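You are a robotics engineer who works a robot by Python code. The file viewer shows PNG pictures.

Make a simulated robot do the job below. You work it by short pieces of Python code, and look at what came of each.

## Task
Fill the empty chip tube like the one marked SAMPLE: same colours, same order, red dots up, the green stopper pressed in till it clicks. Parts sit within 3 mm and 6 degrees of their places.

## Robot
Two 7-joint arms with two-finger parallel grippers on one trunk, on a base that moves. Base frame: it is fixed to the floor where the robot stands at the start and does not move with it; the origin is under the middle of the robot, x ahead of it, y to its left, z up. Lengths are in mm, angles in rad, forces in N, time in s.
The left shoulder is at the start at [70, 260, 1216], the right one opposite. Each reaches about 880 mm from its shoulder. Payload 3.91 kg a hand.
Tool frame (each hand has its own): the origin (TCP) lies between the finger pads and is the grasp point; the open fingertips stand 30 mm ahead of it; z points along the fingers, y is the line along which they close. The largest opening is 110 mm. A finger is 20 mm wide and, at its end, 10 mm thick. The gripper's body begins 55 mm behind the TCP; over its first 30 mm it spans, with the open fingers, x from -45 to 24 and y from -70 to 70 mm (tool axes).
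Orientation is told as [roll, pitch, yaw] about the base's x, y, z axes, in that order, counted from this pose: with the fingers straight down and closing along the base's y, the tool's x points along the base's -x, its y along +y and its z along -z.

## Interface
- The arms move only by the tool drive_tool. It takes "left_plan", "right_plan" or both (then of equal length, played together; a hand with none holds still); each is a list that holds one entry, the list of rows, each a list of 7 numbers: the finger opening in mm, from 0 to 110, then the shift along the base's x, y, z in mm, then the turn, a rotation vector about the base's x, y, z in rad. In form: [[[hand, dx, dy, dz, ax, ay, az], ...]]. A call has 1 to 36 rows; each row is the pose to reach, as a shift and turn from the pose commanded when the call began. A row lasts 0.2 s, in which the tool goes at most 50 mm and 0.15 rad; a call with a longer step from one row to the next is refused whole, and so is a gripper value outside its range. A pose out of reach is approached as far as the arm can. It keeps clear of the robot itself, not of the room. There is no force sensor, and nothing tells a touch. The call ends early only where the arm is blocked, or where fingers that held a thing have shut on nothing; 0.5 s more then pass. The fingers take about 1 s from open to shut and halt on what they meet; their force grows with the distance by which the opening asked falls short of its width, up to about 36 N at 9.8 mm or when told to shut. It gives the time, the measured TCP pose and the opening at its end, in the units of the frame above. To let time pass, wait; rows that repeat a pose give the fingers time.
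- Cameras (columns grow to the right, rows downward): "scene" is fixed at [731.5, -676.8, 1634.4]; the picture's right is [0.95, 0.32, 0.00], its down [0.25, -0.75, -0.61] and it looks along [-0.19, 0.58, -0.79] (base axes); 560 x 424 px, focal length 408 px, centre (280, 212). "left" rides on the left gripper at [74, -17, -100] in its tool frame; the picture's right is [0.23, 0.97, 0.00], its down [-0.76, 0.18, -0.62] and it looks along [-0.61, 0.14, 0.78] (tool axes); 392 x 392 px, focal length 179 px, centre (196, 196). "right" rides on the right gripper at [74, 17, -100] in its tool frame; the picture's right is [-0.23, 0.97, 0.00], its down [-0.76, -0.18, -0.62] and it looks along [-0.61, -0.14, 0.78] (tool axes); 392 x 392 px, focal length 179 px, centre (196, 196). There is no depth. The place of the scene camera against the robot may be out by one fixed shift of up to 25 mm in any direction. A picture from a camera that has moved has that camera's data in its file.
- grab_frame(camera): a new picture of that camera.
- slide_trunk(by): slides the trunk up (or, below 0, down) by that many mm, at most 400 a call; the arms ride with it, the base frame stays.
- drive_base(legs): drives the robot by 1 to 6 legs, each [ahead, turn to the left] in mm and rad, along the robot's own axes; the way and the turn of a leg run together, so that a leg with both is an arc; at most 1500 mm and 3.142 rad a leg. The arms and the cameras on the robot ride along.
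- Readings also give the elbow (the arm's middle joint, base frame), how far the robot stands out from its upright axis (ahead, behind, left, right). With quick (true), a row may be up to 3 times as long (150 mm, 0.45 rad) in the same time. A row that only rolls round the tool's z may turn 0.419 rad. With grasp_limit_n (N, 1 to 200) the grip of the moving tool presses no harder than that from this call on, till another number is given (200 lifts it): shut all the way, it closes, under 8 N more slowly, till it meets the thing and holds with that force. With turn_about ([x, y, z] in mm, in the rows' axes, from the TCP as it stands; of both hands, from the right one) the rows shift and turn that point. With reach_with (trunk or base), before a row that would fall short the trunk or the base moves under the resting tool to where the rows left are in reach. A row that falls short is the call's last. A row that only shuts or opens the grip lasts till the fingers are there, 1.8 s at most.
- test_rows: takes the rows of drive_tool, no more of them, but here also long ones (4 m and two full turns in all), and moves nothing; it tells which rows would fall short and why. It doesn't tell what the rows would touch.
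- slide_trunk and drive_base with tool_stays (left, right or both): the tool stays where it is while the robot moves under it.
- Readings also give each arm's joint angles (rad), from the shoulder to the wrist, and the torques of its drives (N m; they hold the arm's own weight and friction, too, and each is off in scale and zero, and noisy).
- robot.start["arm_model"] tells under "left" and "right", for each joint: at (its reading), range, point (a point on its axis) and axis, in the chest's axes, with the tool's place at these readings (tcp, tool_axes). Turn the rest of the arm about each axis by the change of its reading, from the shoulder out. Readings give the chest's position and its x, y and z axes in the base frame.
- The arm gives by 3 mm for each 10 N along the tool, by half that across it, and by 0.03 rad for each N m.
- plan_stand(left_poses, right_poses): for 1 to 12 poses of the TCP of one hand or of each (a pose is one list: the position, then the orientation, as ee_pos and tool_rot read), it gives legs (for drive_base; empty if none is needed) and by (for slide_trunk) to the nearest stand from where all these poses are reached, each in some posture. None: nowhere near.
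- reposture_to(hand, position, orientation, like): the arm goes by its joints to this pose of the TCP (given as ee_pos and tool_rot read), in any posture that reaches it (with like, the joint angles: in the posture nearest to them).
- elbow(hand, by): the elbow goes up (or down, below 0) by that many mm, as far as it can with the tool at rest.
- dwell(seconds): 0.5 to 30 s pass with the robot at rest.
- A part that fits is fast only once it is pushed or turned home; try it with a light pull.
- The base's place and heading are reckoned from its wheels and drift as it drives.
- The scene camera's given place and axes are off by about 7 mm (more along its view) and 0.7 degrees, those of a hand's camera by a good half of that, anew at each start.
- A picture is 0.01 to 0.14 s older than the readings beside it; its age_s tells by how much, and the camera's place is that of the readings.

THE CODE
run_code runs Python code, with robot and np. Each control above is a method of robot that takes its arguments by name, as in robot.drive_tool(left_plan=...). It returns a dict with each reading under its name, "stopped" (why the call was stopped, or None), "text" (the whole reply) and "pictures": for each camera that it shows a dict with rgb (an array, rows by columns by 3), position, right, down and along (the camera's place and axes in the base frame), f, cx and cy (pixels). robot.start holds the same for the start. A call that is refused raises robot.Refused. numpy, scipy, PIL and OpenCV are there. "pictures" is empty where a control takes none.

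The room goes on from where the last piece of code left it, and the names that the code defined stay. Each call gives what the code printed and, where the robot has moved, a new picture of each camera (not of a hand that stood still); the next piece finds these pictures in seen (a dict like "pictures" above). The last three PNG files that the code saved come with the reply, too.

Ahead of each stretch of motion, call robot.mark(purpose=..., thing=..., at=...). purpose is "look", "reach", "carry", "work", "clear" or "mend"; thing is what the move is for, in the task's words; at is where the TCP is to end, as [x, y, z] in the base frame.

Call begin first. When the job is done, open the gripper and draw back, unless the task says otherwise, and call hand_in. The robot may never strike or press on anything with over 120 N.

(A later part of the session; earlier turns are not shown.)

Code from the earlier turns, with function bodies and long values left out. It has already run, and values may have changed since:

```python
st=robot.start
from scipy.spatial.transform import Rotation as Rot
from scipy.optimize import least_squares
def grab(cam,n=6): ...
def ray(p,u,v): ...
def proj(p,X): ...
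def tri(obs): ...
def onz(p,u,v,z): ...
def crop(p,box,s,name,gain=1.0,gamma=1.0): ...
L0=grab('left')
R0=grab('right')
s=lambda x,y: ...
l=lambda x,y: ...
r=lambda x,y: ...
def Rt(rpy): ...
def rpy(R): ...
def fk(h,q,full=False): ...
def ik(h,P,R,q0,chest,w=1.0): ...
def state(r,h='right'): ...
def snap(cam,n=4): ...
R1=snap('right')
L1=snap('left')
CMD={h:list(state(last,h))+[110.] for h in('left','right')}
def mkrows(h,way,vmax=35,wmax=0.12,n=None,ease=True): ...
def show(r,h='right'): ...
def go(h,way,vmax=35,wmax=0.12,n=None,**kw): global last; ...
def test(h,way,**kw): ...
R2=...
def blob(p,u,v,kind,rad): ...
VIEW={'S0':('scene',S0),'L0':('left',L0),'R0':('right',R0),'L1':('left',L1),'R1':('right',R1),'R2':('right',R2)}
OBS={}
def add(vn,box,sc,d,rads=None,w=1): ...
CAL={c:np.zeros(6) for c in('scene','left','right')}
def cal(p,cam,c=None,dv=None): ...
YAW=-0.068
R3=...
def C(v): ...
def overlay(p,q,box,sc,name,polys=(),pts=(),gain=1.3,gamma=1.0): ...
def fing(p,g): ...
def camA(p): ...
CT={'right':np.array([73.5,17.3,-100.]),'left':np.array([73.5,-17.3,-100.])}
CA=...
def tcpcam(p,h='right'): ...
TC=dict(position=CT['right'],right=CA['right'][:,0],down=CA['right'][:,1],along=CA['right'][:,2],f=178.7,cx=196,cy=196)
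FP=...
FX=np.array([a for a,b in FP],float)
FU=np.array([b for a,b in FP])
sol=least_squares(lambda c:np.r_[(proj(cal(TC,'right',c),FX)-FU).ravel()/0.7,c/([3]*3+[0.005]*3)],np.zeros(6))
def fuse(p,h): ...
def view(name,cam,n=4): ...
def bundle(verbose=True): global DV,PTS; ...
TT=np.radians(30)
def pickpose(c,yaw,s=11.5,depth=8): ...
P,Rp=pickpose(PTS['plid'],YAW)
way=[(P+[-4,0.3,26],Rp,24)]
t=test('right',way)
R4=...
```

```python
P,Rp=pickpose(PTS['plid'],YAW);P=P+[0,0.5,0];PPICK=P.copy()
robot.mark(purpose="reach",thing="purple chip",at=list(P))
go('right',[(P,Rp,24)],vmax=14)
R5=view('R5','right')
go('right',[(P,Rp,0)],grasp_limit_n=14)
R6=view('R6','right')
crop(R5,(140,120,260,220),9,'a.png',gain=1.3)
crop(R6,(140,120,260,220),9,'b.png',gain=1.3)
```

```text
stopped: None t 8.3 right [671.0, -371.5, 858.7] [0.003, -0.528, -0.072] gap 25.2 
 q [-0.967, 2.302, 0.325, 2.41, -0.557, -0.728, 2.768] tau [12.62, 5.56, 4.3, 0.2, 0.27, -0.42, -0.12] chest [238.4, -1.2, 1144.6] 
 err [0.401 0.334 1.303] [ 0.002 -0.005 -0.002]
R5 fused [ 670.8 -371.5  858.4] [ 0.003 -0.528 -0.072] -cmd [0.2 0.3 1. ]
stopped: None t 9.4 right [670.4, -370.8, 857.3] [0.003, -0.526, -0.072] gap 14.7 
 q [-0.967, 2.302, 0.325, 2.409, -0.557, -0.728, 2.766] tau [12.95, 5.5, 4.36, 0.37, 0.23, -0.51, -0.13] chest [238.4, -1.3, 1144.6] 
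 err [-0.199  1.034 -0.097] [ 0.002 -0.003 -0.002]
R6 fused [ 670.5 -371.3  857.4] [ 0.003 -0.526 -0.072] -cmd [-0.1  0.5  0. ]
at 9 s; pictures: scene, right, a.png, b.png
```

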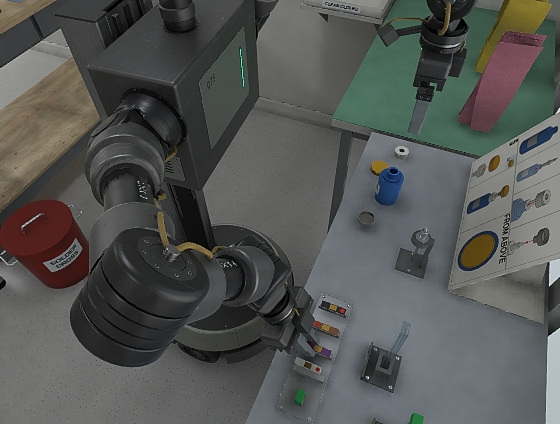

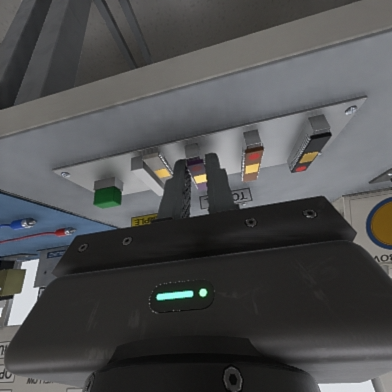

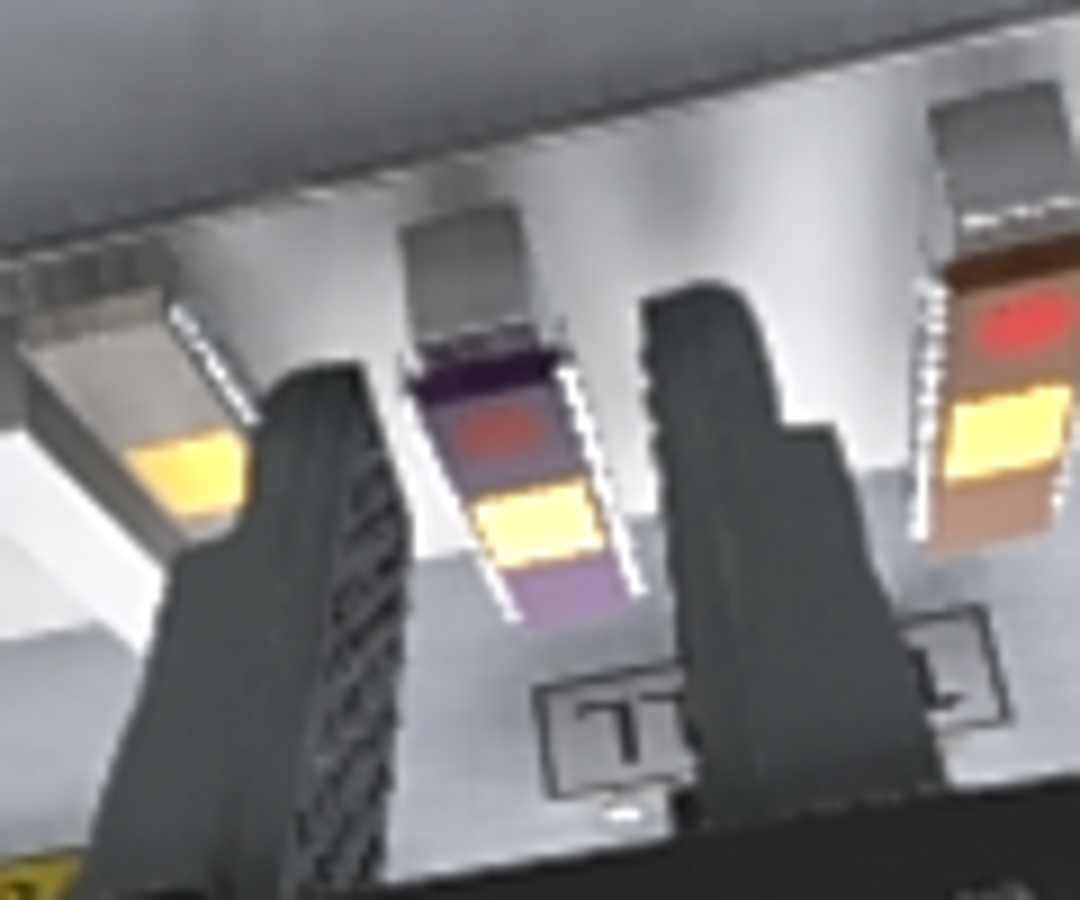

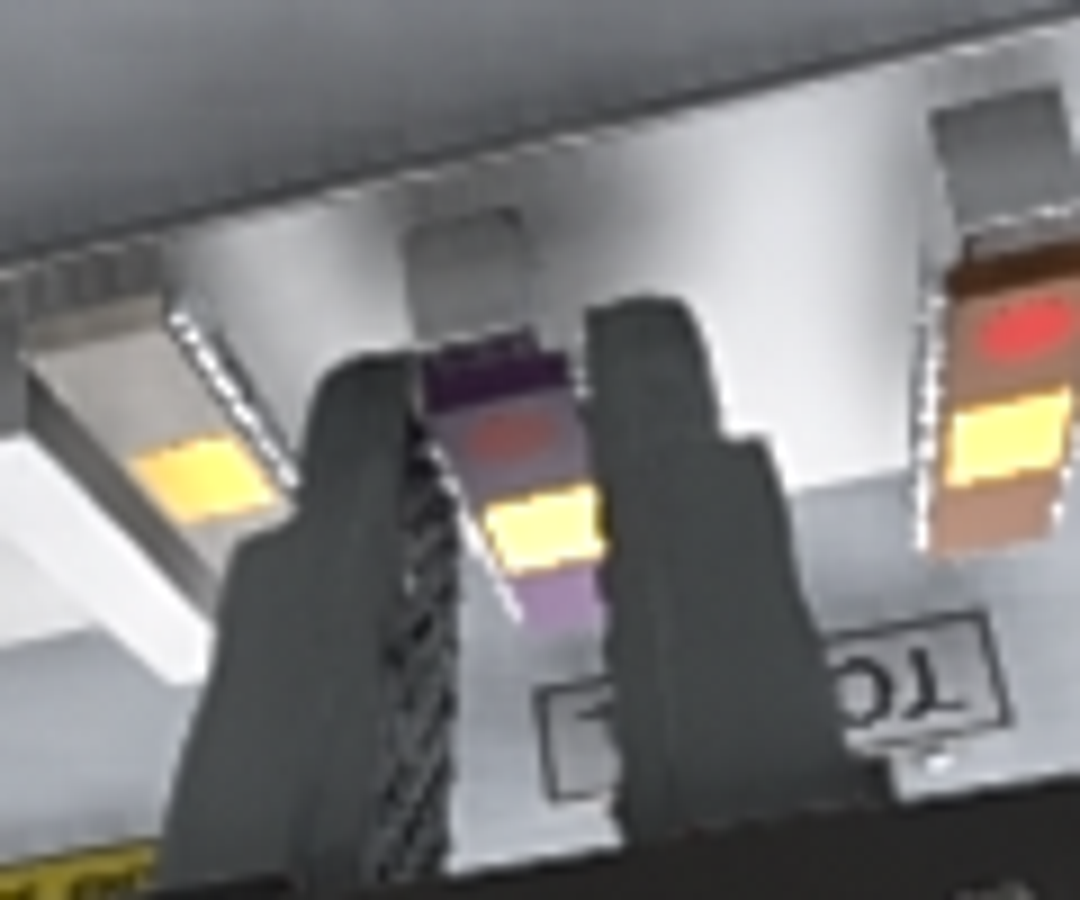

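```python
TUBE=np.mean([PTS[k] for k in('h1','h2','h3','h4')],0);print(TUBE)
print(tri([(C('S0'),370+432/12,310+215/12),(C('L0'),322/12,140+712/12)]))
for z in (1000,1010,1020,1030): print(z,onz(C('S0'),370+432/12,310+215/12,z),onz(C('L0'),255/12,140+692/12,z))
def Rz(a): return Rot.from_rotvec([0,0,a]).as_matrix()
def Rpr(p,phi,yaw=YAW): return Rt([0,-np.radians(p),yaw])@Rz(-np.radians(phi))
RI=Rpr(60,180,-0.071)
way=[(PPICK+[1,0,25],Rp,0),([700,-370,950],Rpr(35,50),0),([740,-364,1030],Rpr(47,125),0),([765,-357,1075],RI,0)]
test('right',way,wmax=0.14)
```

```text
[ 822.619 -363.158  826.416]
(array([ 820.378, -362.077, 1013.046]), [array([-0.5,  0.2]), array([0.2, 0.3])])
1000 [ 823.256 -355.118 1000.   ] [ 831.139 -387.364 1000.   ]
1010 [ 821.549 -360.058 1010.   ] [ 820.123 -376.795 1010.   ]
1020 [ 819.842 -364.997 1020.   ] [ 809.107 -366.226 1020.   ]
1030 [ 818.136 -369.937 1030.   ] [ 798.091 -355.657 1030.   ]
25 rows: every row is in reach
at 9 s; pictures: scene
```

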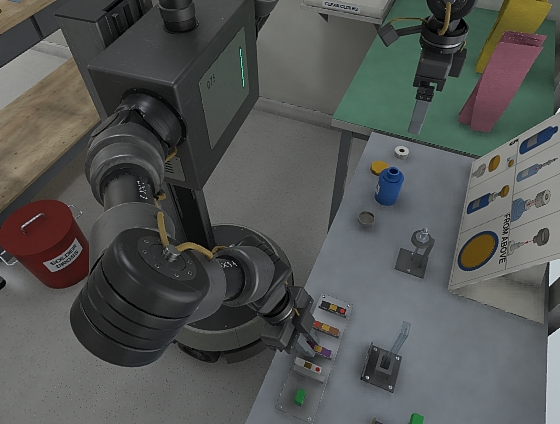

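```python
def vcam(P,R,h='right'):
    q=dict(position=np.array(P)+R@CT[h],f=178.7,cx=196,cy=196);q['right'],q['down'],q['along']=(R@CA[h]).T;return cal(q,h)
MOUTH=np.array([821.5,-362.5,1014])
for P,R in [([735,-364,1020],Rpr(45,100)),([740,-364,1030],Rpr(47,125)),([745,-364,1045],Rpr(50,135)),([755,-362,1060],Rpr(55,155)),([798,-366,1092],RI)]:
    q=vcam(P,R);print(P,q['position'].round(),proj(q,np.array([MOUTH,[851,-496,978],[851,-496,927],PTS['h1'],PTS['h3'],PTS['klid'],PTS['wlid']])).round().tolist())
```

```text
[735, -364, 1020] [ 651. -435. 1094.] [[144.0, 158.0], [119.0, -14.0], [168.0, -6.0], [253.0, 136.0], [259.0, 97.0], [307.0, 186.0], [361.0, 81.0]]
[740, -364, 1030] [ 677. -431. 1125.] [[155.0, 138.0], [204.0, -32.0], [237.0, 2.0], [245.0, 160.0], [264.0, 130.0], [273.0, 219.0], [343.0, 156.0]]
[745, -364, 1045] [ 685. -425. 1146.] [[174.0, 137.0], [249.0, -5.0], [269.0, 30.0], [247.0, 173.0], [269.0, 148.0], [264.0, 232.0], [337.0, 184.0]]
[755, -362, 1060] [ 699. -405. 1172.] [[194.0, 145.0], [295.0, 57.0], [297.0, 89.0], [235.0, 197.0], [262.0, 183.0], [235.0, 256.0], [308.0, 232.0]]
[798, -366, 1092] [ 741. -379. 1211.] [[204.0, 195.0], [299.0, 161.0], [289.0, 178.0], [206.0, 237.0], [233.0, 233.0], [189.0, 295.0], [258.0, 291.0]]
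at 9 s; pictures: none, as the robot has not moved
```

```python
robot.mark(purpose="carry",thing="purple chip",at=[798,-362,1090])
go('right',[(PPICK+[1,0,25],Rp,0),([700,-370,950],Rpr(35,50),0),([742,-364,1038],Rpr(48,126),0)],wmax=0.14)
R7=view('R7','right');S7=snap('scene')
crop(R7,(130,105,200,165),15,'a.png',gain=1.3)
crop(R7,(160,90,360,230),6,'b.png',gain=1.3)
```

```text
stopped: None t 13.4 right [742.1, -363.7, 1038.7] [-0.736, 0.451, 1.949] gap 14.7 
 q [-0.548, 2.302, 0.49, 2.429, -0.817, -0.571, 0.73] tau [12.02, 9.41, 5.48, -2.79, 0.21, -0.76, -0.08] chest [238.5, -1.3, 1144.4] 
 err [0.1 0.3 0.7] [ 0.002 -0.003 -0.005]
R7 fused [ 742.2 -364.5 1038.8] [-0.736  0.451  1.949] -cmd [ 0.2 -0.5  0.8]
at 13 s; pictures: scene, right, a.png, b.png
```

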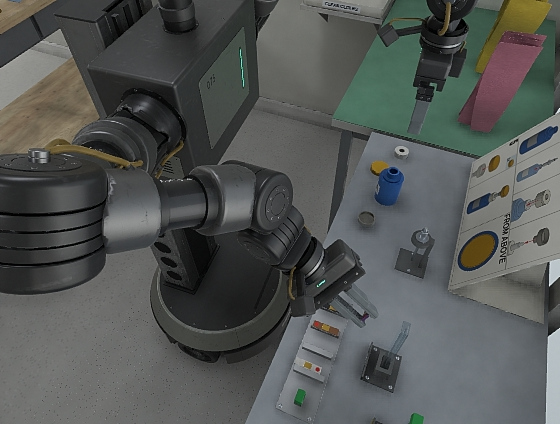

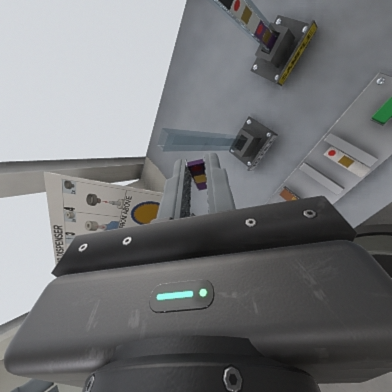

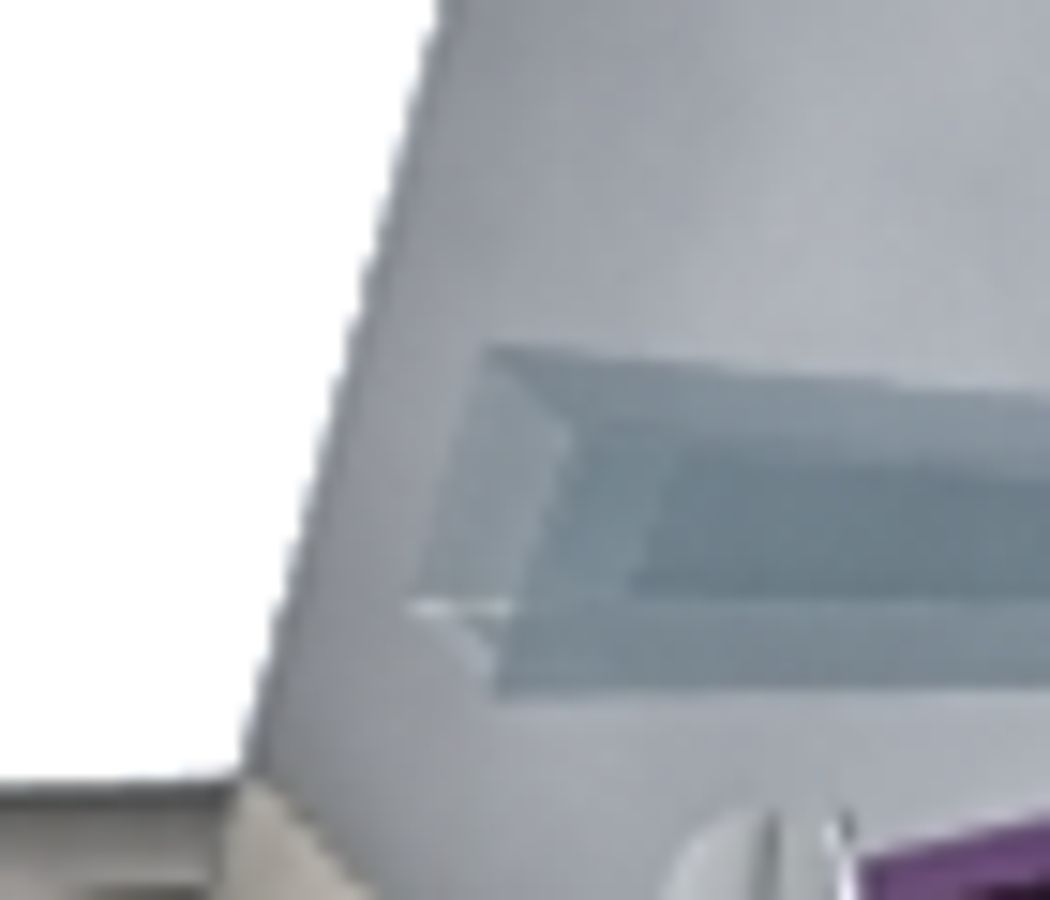

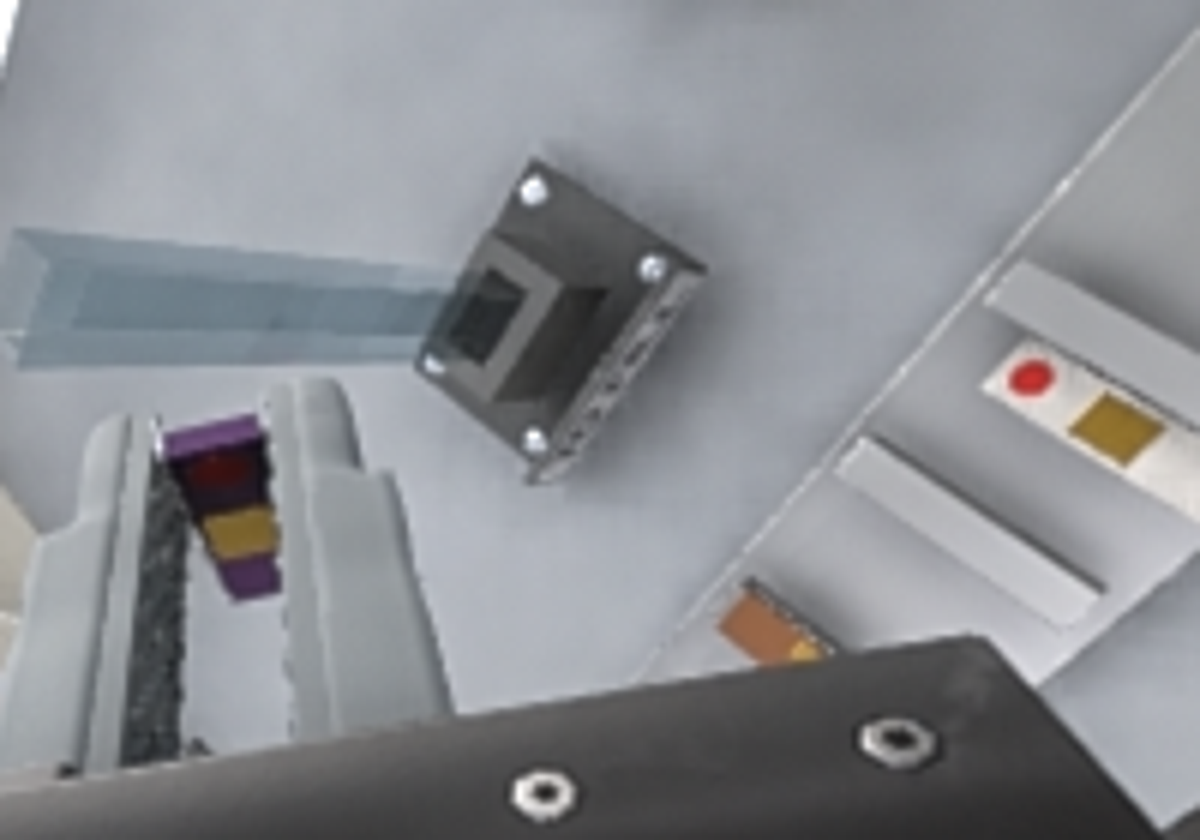

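```python
add('R7',(160,90),6,dict(wdot=(1031,377),wlid=(1116,429),h4=(533,190),h3=(653,267),h1=(535,441),h2=(433,364)),(6.5,10))
add('R7',(0,0),1,dict(s4=(381,80)),w=0.3)
add('R7',(130,105),15,dict(tBR=(483,345),tFR=(574,425),tFL=(492,698),tBL=(405,605)),w=0.7)
add('S0',(370,310),12,dict(tFL=(399,130),tBL=(494,160),tBR=(463,298),tFR=(369,268)),w=0.5)
add('L0',(0,140),12,dict(tFR=(255,692)),w=0.4)
for k in [k for k in OBS if k[1] in('r2','r3','r4','w3')]: del OBS[k]
bundle()
M=np.array([PTS[k] for k in('tFL','tBL','tBR','tFR')]);print(M.mean(0),[np.linalg.norm(M[i]-M[i-1]).round(1) for i in range(4)])
print([onz(C('R7'),*OBS['R7',k][:2],M[:,2].mean()).round(1) for k in('tFL','tBL','tBR','tFR')])
print('rib',[onz(C('R7'),160+x/6,90+y/6,835).round(1) for x,y in((864,437),(835,474),(1068,630),(1103,593),(1020,262),(985,303))])
crop(R7,(205,0,325,90),9,'a.png',gain=1.3)
```

```text
scene [-2.049 -2.075 24.967] [ 13.018 -12.994 -10.139] sd [3.955 2.301 2.542] [2.931 4.528 2.97 ]
left [-2.121  2.228 -3.045] [-5.878 -0.809 -6.567] sd [1.765 2.108 1.968] [3.743 3.124 3.464]
right [-1.226  4.292 -7.392] [ 0.089  0.566 -0.637] sd [0.411 0.44  0.745] [1.966 1.844 2.455]
L0 rms 0.21 dv [-1.392 -0.891  1.348] [-2.336  1.226  0.584]
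L1 rms 0.12 dv [-0.034  0.072 -0.05 ] [-0.09  -0.156 -0.373]
R0 rms 0.19 dv [0.214 0.313 0.554] [-0.462  0.031 -0.825]
R1 rms 0.15 dv [0.105 0.652 0.275] [-1.831  0.113  0.755]
R2 rms 0.15 dv [-0.627  0.263 -0.162] [ 0.273 -0.283 -1.037]
R3 rms 0.18 dv [ 0.665 -0.275 -0.356] [ 0.781 -0.026  1.01 ]
R4 rms 0.23 dv [ 0.156 -0.089 -0.284] [-0.208  0.293 -0.193]
R7 rms 0.12 dv [ 0.365 -0.333  0.14 ] [ 0.765  0.578 -0.432]
S0 rms 0.17 dv [-0. -0.  0.] [ 0. -0. -0.]
bdot [ 680.7 -325.7  839.5] [0.7 0.4 0.8]
blid [ 699.7 -327.1  839.7] [0.7 0.4 0.8]
g1 [ 683.6 -476.4  847.7] [1.2 1.1 1.3]
g2 [ 686.2 -456.1  847.3] [1.1 0.9 1.2]
g3 [ 697.9 -457.1  847. ] [1.3 1.  1.3]
g4 [ 695.3 -477.6  847.8] [1.2 1.1 1.3]
h1 [ 802.3 -332.1  825.9] [0.8 0.4 1. ]
h2 [ 845.7 -335.   826.9] [0.9 0.4 1. ]
h3 [ 798.2 -389.9  826.4] [0.8 0.4 1.1]
h4 [ 841.8 -392.7  826.4] [0.9 0.4 1. ]
kdot [ 722.  -281.8  840.1] [0.7 0.4 0.8]
klid [ 702.7 -280.3  839.8] [0.7 0.5 0.9]
m2 [ 877.  -466.8  825.8] [1.7 0.9 1.6]
p1 [ 670.9 -378.1  838.8] [1.  0.5 1.2]
p2 [ 672.2 -365.8  838.6] [1.  0.5 1.2]
p3 [ 723.  -369.4  838.7] [1.4 0.5 1.4]
p4 [ 721.5 -382.3  838.7] [1.4 0.5 1.4]
pdot [ 677.2 -372.4  839.7] [0.7 0.4 0.8]
plid [ 696.5 -373.7  839.7] [0.7 0.4 0.8]
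r1 [ 663.8 -423.2  835.5] [1.  0.7 1.3]
s1 [ 676.9 -255.   823.8] [0.7 0.5 0.9]
s2 [ 732.8 -258.3  823.5] [0.7 0.5 1. ]
s3 [ 661.  -488.8  823.6] [0.7 0.6 0.9]
s4 [ 716.7 -492.9  823.8] [0.8 0.6 1. ]
tBL [ 827.7 -353.2 1016.1] [1.4 0.9 1.3]
tBR [ 826.6 -373.  1015.8] [1.4 0.7 1.2]
tFL [ 815.5 -352.6 1016.4] [1.4 0.9 1.3]
tFR [ 815.3 -372.6 1015.8] [1.2 0.7 1.1]
w1 [ 660.2 -410.1  830.8] [0.9 0.7 1.3]
w2 [ 661.4 -397.7  830.2] [0.9 0.6 1.3]
wdot [ 706.3 -407.4  830.4] [0.7 0.4 0.9]
wlid [ 687.1 -406.   830.2] [0.7 0.4 0.8]
[ 821.253 -362.809 1016.03 ] [np.float64(20.0), np.float64(12.2), np.float64(19.8), np.float64(11.4)]
[array([ 816. , -352.2, 1016. ]), array([ 827.8, -353.1, 1016. ]), array([ 826.2, -373.2, 1016. ]), array([ 815.1, -372.7, 1016. ])]
rib [array([ 726. , -380.7,  835. ]), array([ 726.1, -370.1,  835. ]), array([ 666.7, -367.1,  835. ]), array([ 667. , -377.3,  835. ]), array([ 722.6, -426.5,  835. ]), array([ 723.1, -416.7,  835. ])]
at 13 s; pictures: a.png
```

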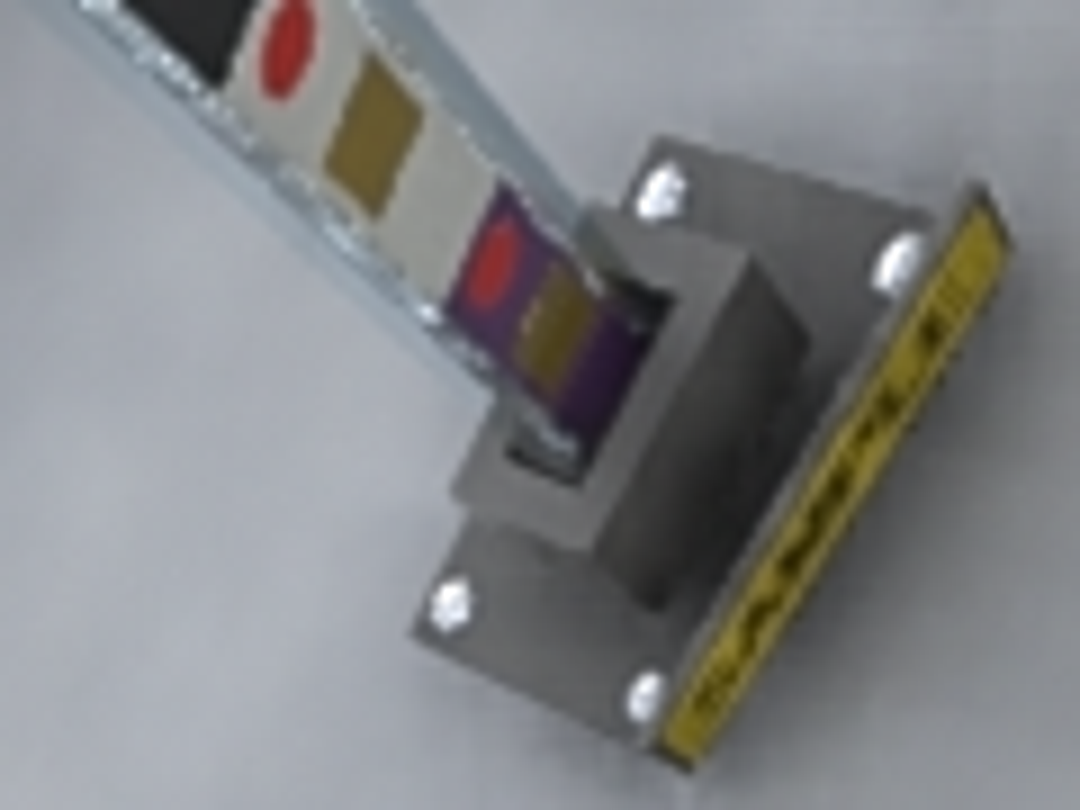

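```python
add('R7',(205,0),9,dict(m2=(450,604),m4=(660,193),m3=(897,266),m1=(646,697),vwlid=(373,136),vpdot=(494,263)),w=0.5)
OBS['L0','vpdot']=(132/12,140+393/12,0.5);OBS['R1','vpdot']=(140+264/7,90+880/7,0.5)
def auto(vn,names,rads):
    q=cal(VIEW[vn][1],VIEW[vn][0]);add(vn,(0,0),1,{n:tuple(proj(q,PTS[n])) for n in names},rads)
auto('R5',['plid','pdot','blid','bdot','kdot','klid'],(8,11))
auto('R6',['wlid','blid','bdot','kdot','klid'],(8,11))
bundle(False)
def tool_of(q,h='right'):
    q0=vcam(np.zeros(3),np.eye(3),h);R=camA(q)@camA(q0).T;return q['position']-R@q0['position'],R
q=C('R6');T6,Rr6=tool_of(q);print(T6,rpy(Rr6))
zt=PTS['plid'][2]
print('R6 lid corners',[onz(q,140+x/9,120+y/9,zt).round(1) for x,y in((480,505),(592,482),(513,576))],'dot',onz(q,140+510/9,120+434/9,zt-0.3),'end',[onz(q,140+x/9,120+y/9,zt-0.7).round(1) for x,y in((530,636),(600,622),(432,418),(572,390))],PTS['plid'],PTS['pdot'])
```

```text
moved R5 pdot -0.5501454013808029 -1.3872002304773616
moved R6 wlid 0.10426639601027432 -1.2237907108252557
moved R6 blid -0.10643725826324157 -1.1141194167985304
moved R6 bdot -0.08157438428941077 -1.0947891461225083
moved R6 kdot -0.23343476061899082 -1.1964906288012287
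moved R6 klid -0.4789113414726671 -1.2206872954476182
scene [-1.9   -2.292 23.211] [ 12.988 -13.241 -10.197] sd [3.932 2.236 2.33 ] [2.836 4.471 2.93 ]
left [-1.473  2.504 -3.303] [-6.168 -0.41  -6.798] sd [1.678 2.104 1.961] [3.726 3.086 3.433]
right [-1.219  4.338 -7.538] [ 0.4    0.509 -0.833] sd [0.401 0.426 0.741] [1.842 1.811 2.322]
L0 rms 0.2 dv [-1.156 -1.116  0.844] [-2.124  1.064  0.543]
L1 rms 0.12 dv [-0.022  0.082 -0.045] [-0.118 -0.119 -0.377]
R0 rms 0.19 dv [0.123 0.196 0.412] [-0.393 -0.006 -0.806]
R1 rms 0.15 dv [0.072 0.703 0.205] [-1.91   0.076  0.767]
R2 rms 0.15 dv [-0.626  0.163 -0.146] [ 0.34  -0.279 -0.955]
R3 rms 0.18 dv [ 0.639 -0.467 -0.31 ] [ 0.941 -0.105  1.129]
R4 rms 0.23 dv [ 0.098 -0.467 -0.236] [0.119 0.157 0.093]
R5 rms 0.13 dv [0.166 0.05  0.101] [-0.035  0.256 -0.696]
R6 rms 0.04 dv [-0.062  0.526 -0.255] [-0.428  0.034  0.154]
R7 rms 0.12 dv [ 0.343 -0.446  0.183] [ 0.897  0.514 -0.395]
S0 rms 0.17 dv [-0. -0.  0.] [ 0. -0. -0.]
[ 670.435 -371.467  858.035] [ 0.003 -0.527 -0.073]
R6 lid corners [array([ 688.7, -377.9,  839. ]), array([ 689.4, -366.7,  839. ]), array([ 705.7, -379.1,  839. ])] dot [ 677.629 -371.752  838.73 ] end [array([ 723.9, -381.9,  838.3]), array([ 724.3, -373.4,  838.3]), array([ 672.5, -377.5,  838.3]), array([ 673.6, -364.9,  838.3])] [ 696.672 -373.706  839.03 ] [ 677.548 -372.501  838.619]
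at 13 s; pictures: none, as the robot has not moved
```

```python
def chipframe(lid,yaw):
    xp=np.array([np.cos(yaw),np.sin(yaw),0]);ex=np.array([0,0,-1.]);ez=-xp
    return np.array(lid)+25.4*xp-[0,0,3.7],np.stack([ex,np.cross(ez,ex),ez],1)
o,Rc=chipframe([697.0,-373.0,839.0],-0.071)
HO,HR=Rr6.T@(o-T6),Rr6.T@Rc;print(HO,HR)
TY=-0.070
M=np.array([PTS[k] for k in('tFL','tBL','tBR','tFR')]);MOUTH=M.mean(0)+[0.3,0,0];print(MOUTH)
def toolfor(o,Rc=None):
    Rc=Rz(TY) if Rc is None else Rc
    R=Rc@HR.T;return np.array(o)-R@HO,R
P,R=toolfor(MOUTH+[0,0,14]);print(P,rpy(R))
robot.mark(purpose="carry",thing="purple chip",at=list(P))
go('right',[([765,-363,1072],Rpr(54,155),0),(P,R,0)],wmax=0.14)
R8=view('R8','right');S8=snap('scene')
crop(R8,(170,145,240,215),15,'a.png',gain=1.3)
crop(R8,(200,100,380,230),6,'b.png',gain=1.3)
crop(S8,(360,280,440,360),12,'c.png',gain=1.5)
```

```text
[-33.534   0.307  45.795] [[ 0.503 -0.001  0.865]
 [-0.002 -1.    -0.   ]
 [ 0.865 -0.002 -0.503]]
[ 822.12  -362.74  1015.714]
[ 799.465 -360.795 1081.722] [-0.     1.044  3.069]
stopped: None t 15.6 right [800.0, -361.0, 1082.6] [-0.007, 1.046, 3.064] gap 14.7 
 q [-0.611, 2.286, 0.592, 2.307, -0.77, -0.691, -0.325] tau [13.45, 8.18, 5.67, -3.14, 0.43, -0.82, -0.13] chest [238.7, -0.3, 1145.7] 
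 err [ 0.535 -0.205  0.878] [ 0.003 -0.002  0.001]
R8 fused [ 800.3 -362.  1083. ] [-0.005  1.046  3.065] -cmd [ 0.9 -1.2  1.2]
at 16 s; pictures: scene, right, a.png, b.png, c.png
```

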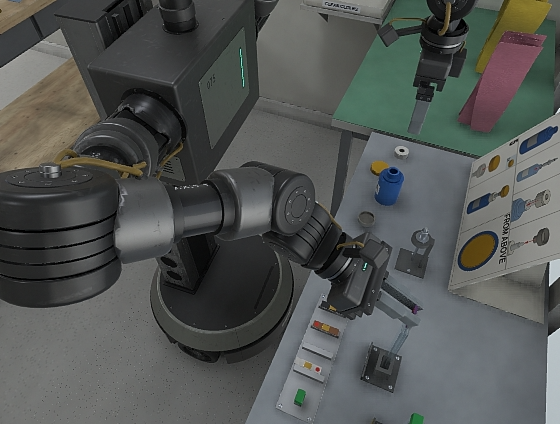

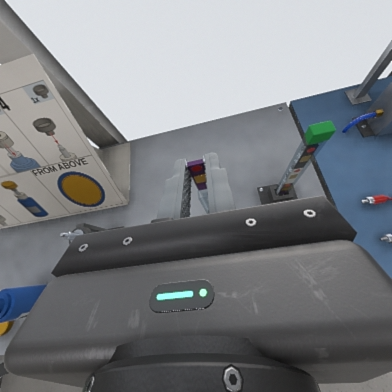

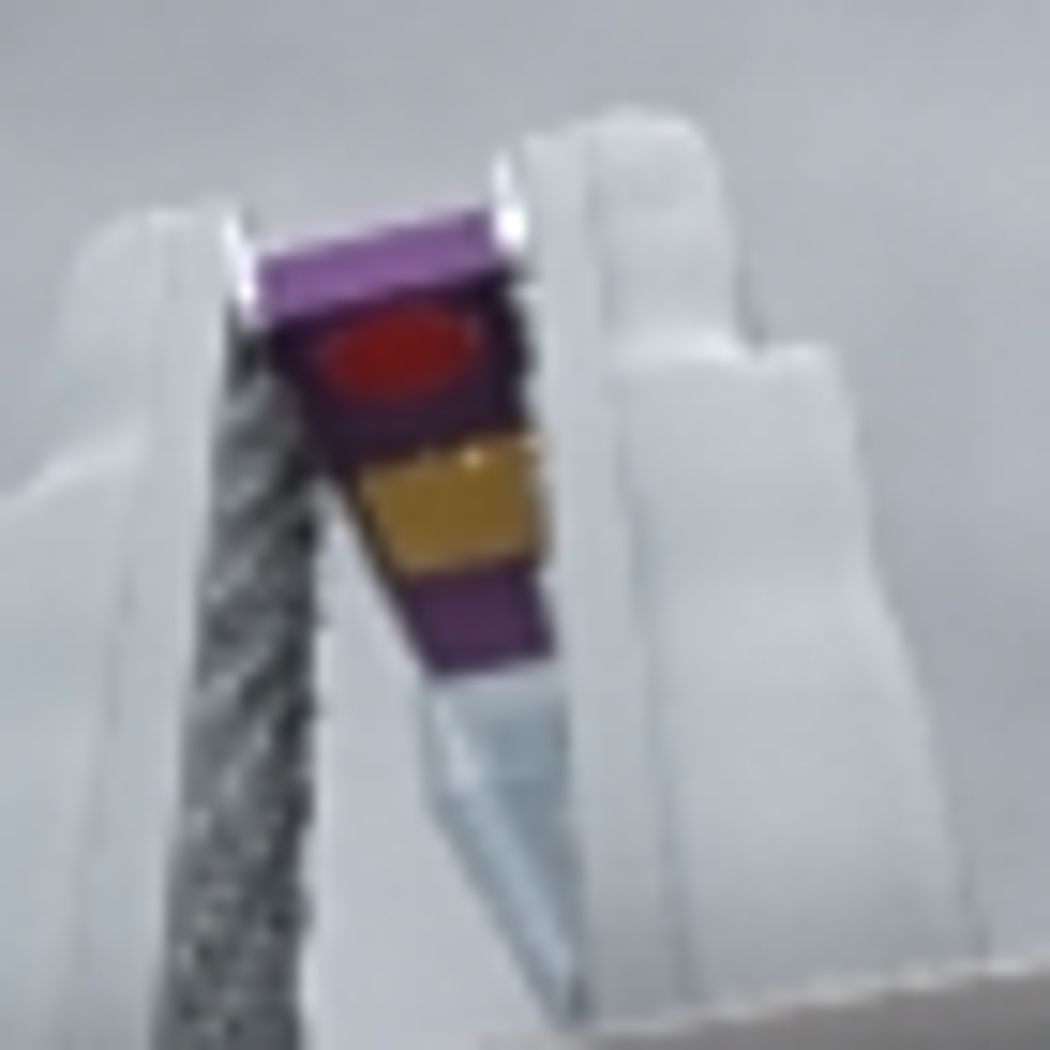

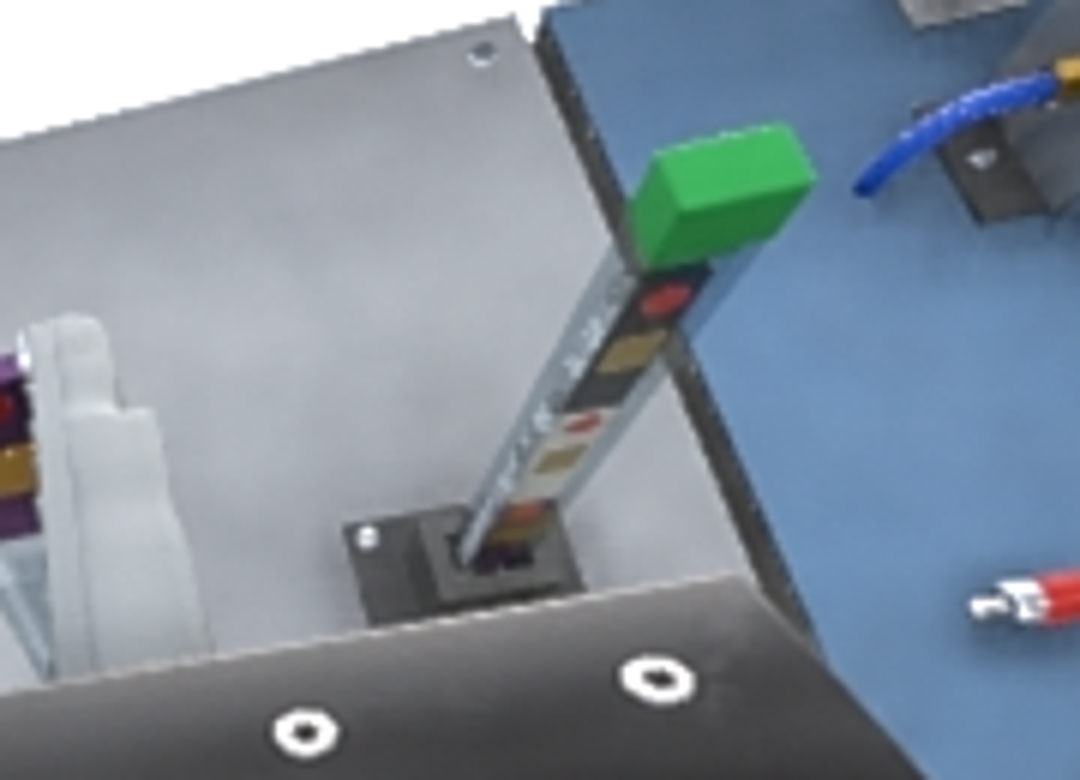

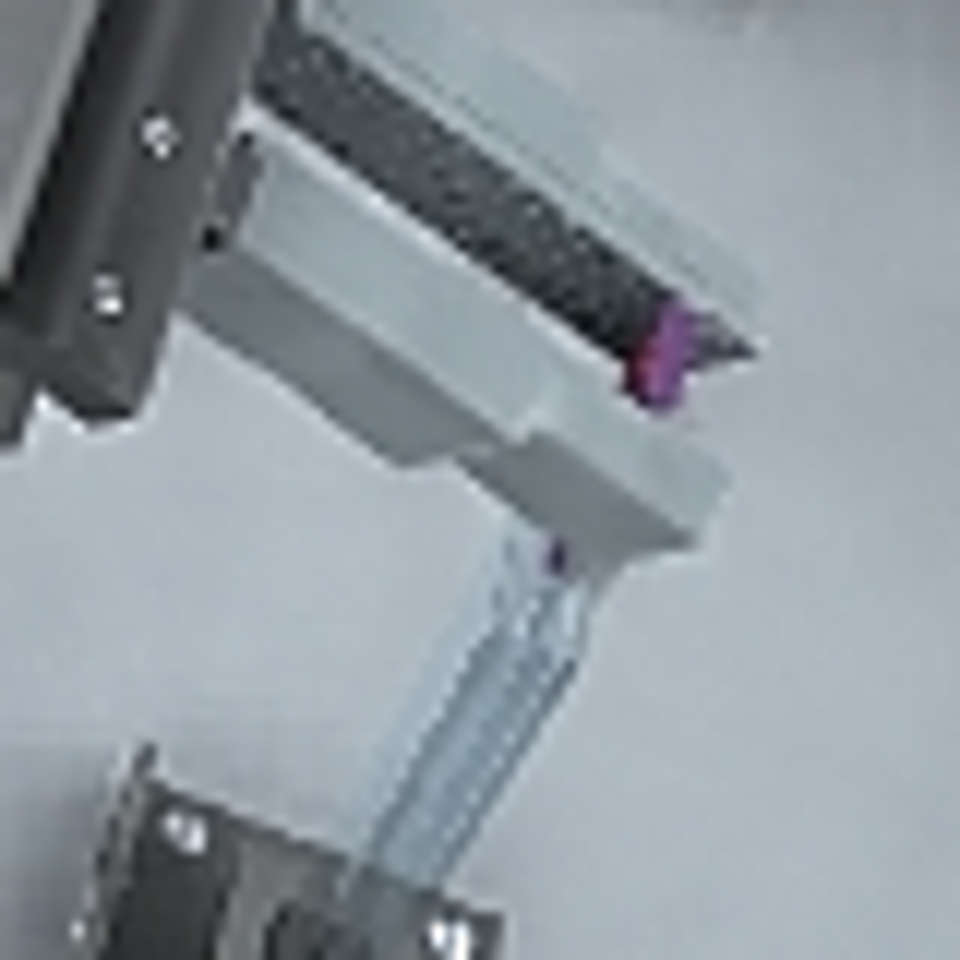

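```python
def mouthpoly(Mc=None,hx=5.85,hy=10):
    Mc=MOUTH if Mc is None else Mc
    return [Mc+Rz(TY)@np.array(v) for v in[(-hx,hy,-150),(-hx,hy,0),(hx,hy,0),(hx,-hy,0),(-hx,-hy,0),(-hx,hy,0)]]
def chippoly(T,R):
    f=lambda v:T+R@(HO+HR@np.array(v))
    return [[f(v) for v in[(-3.1,6.35,0),(-3.1,-6.35,0),(-3.1,-6.35,50.8),(-3.1,6.35,50.8),(-3.1,6.35,0)]],[f(v) for v in[(-3.5,7.65,0),(-3.5,-7.65,0),(3.5,-7.65,0),(3.5,7.65,0),(-3.5,7.65,0)]],
            [f(v) for v in[(-3.7,5.6,17.2),(-3.7,-5.6,17.2),(-3.7,-5.6,33.6),(-3.7,5.6,33.6),(-3.7,5.6,17.2)]]]
def stretch(p,lo,hi):
    q=dict(p);q['rgb']=np.clip((p['rgb']-lo)/(hi-lo)*255,0,255);return q
q=cal(R8,'right');T,R=tool_of(q)
overlay(stretch(R8,60,180),q,(180,155,225,215),18,'a.png',[mouthpoly()]+chippoly(T,R),gain=1)
overlay(stretch(S8,50,160),C('S0'),(385,295,430,350),18,'b.png',[mouthpoly()]+chippoly(T,R),gain=1)
crop(stretch(R8,100,170),(190,182,215,215),30,'c.png')
print('chip end',T+R@HO,Rot.from_matrix(R@HR).as_euler('xyz'))
print('FL corner',onz(q,170+430/15,145+805/15,MOUTH[2]),mouthpoly()[1])
```

```text
chip end [ 823.115 -363.772 1031.006] [ 0.003 -0.002 -0.069]
FL corner [ 816.992 -353.124 1015.714] [ 816.983 -352.355 1015.714]
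at 16 s; pictures: a.png, b.png, c.png
```

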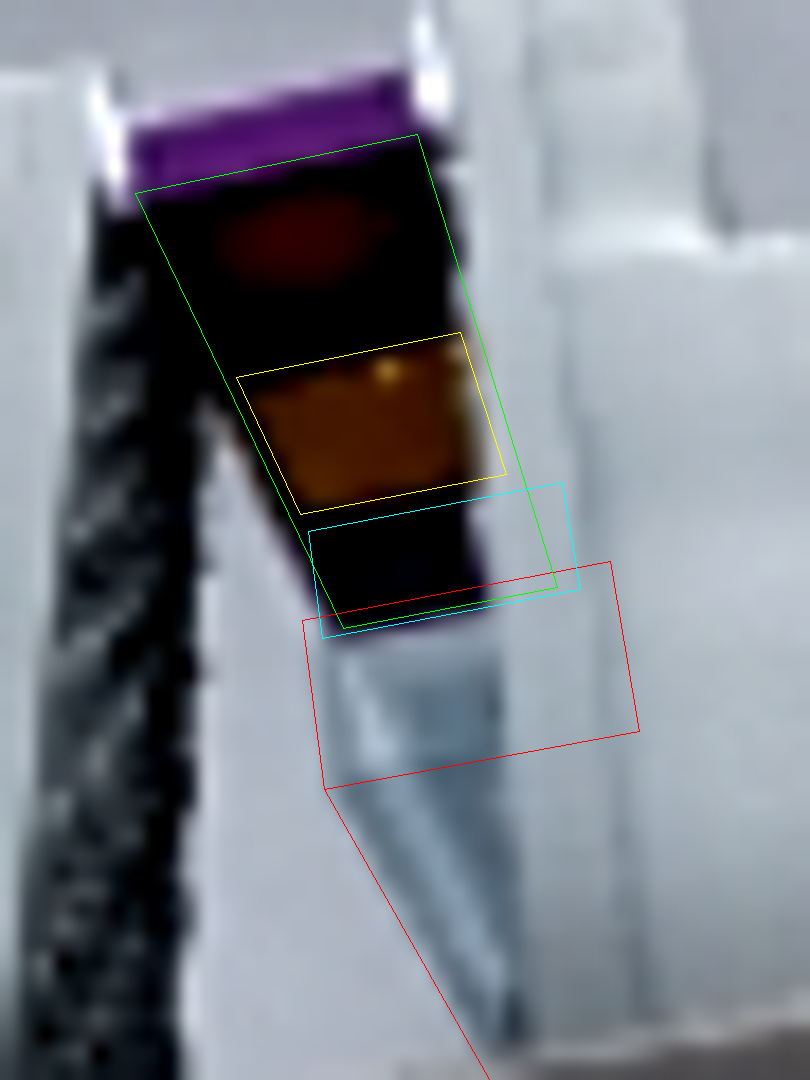

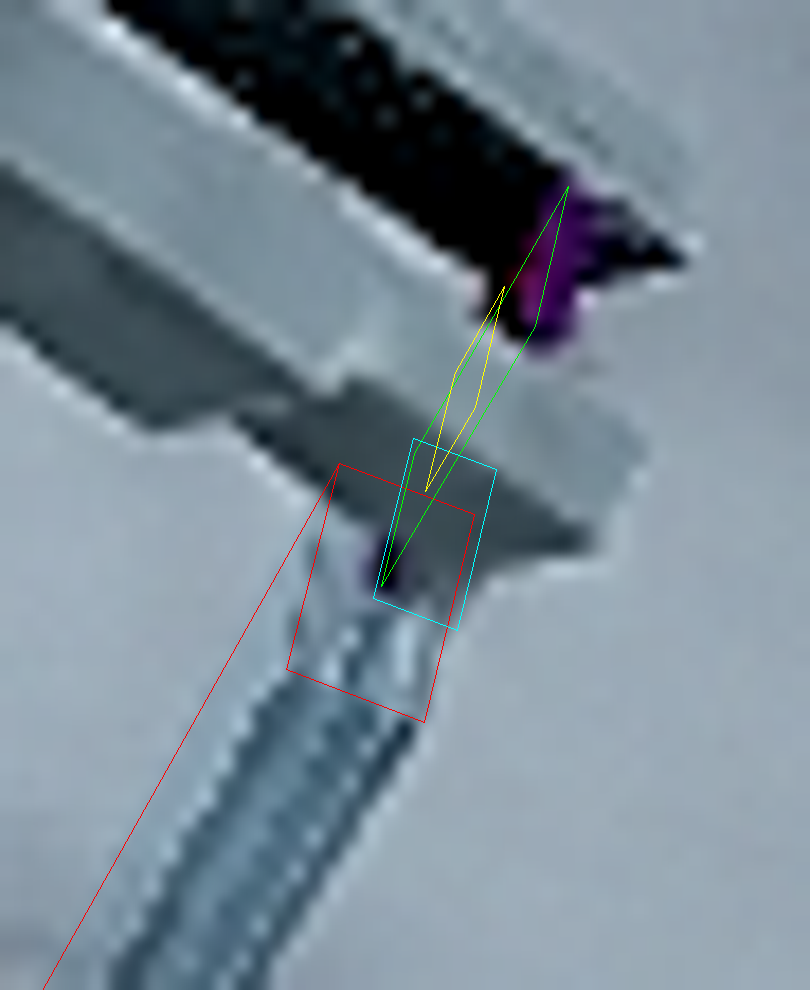

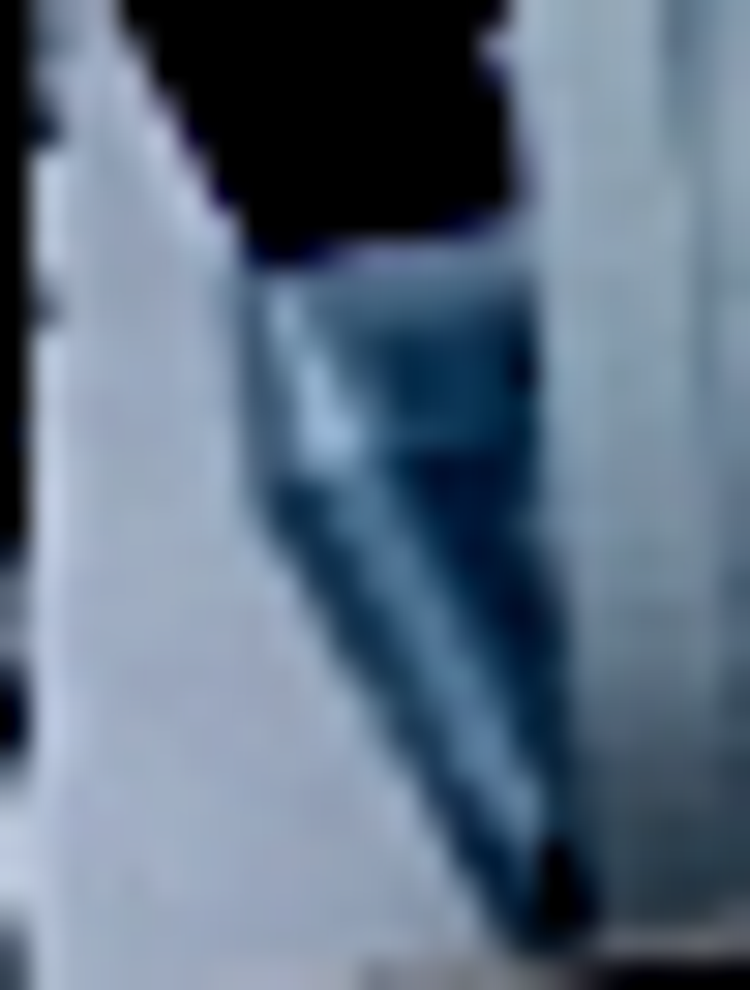

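```python
P,R,_=CMD['right'];P=P+[-0.5,0.3,-13]
robot.mark(purpose="carry",thing="purple chip",at=list(P+[0,0,-24]))
go('right',[(P,R,0)],vmax=8)
def check(nm):
    p=view(nm,'right');s_=snap('scene');VIEW['S'+nm]=('scene',s_)
    q=cal(p,'right');T,R=tool_of(q)
    overlay(stretch(p,20,180),q,(180,150,225,210),18,'a.png',[mouthpoly()]+chippoly(T,R),gain=1)
    overlay(stretch(s_,30,160),C('S0'),(385,295,430,350),18,'b.png',[mouthpoly()]+chippoly(T,R),gain=1)
    crop(stretch(p,20,180),(180,150,225,210),18,'c.png')
    print('chip end - mouth',T+R@HO-MOUTH,Rot.from_matrix(R@HR).as_euler('xyz'))
    return p
R9=check('R9')
```

```text
stopped: None t 16.7 right [798.5, -361.3, 1069.3] [-0.009, 1.046, 3.063] gap 14.7 
 q [-0.644, 2.285, 0.586, 2.316, -0.754, -0.731, -0.328] tau [12.69, 8.77, 6.36, -3.23, 0.45, -0.88, -0.05] chest [238.7, -0.4, 1145.7] 
 err [-0.465 -0.805  0.578] [ 0.004 -0.002  0.002]
R9 fused [ 799.3 -361.9 1070.2] [-0.008  1.045  3.061] -cmd [ 0.4 -1.4  1.5]
chip end - mouth [-0.048 -0.942  2.496] [ 0.004 -0.001 -0.071]
at 17 s; pictures: scene, right, a.png, b.png, c.png
```

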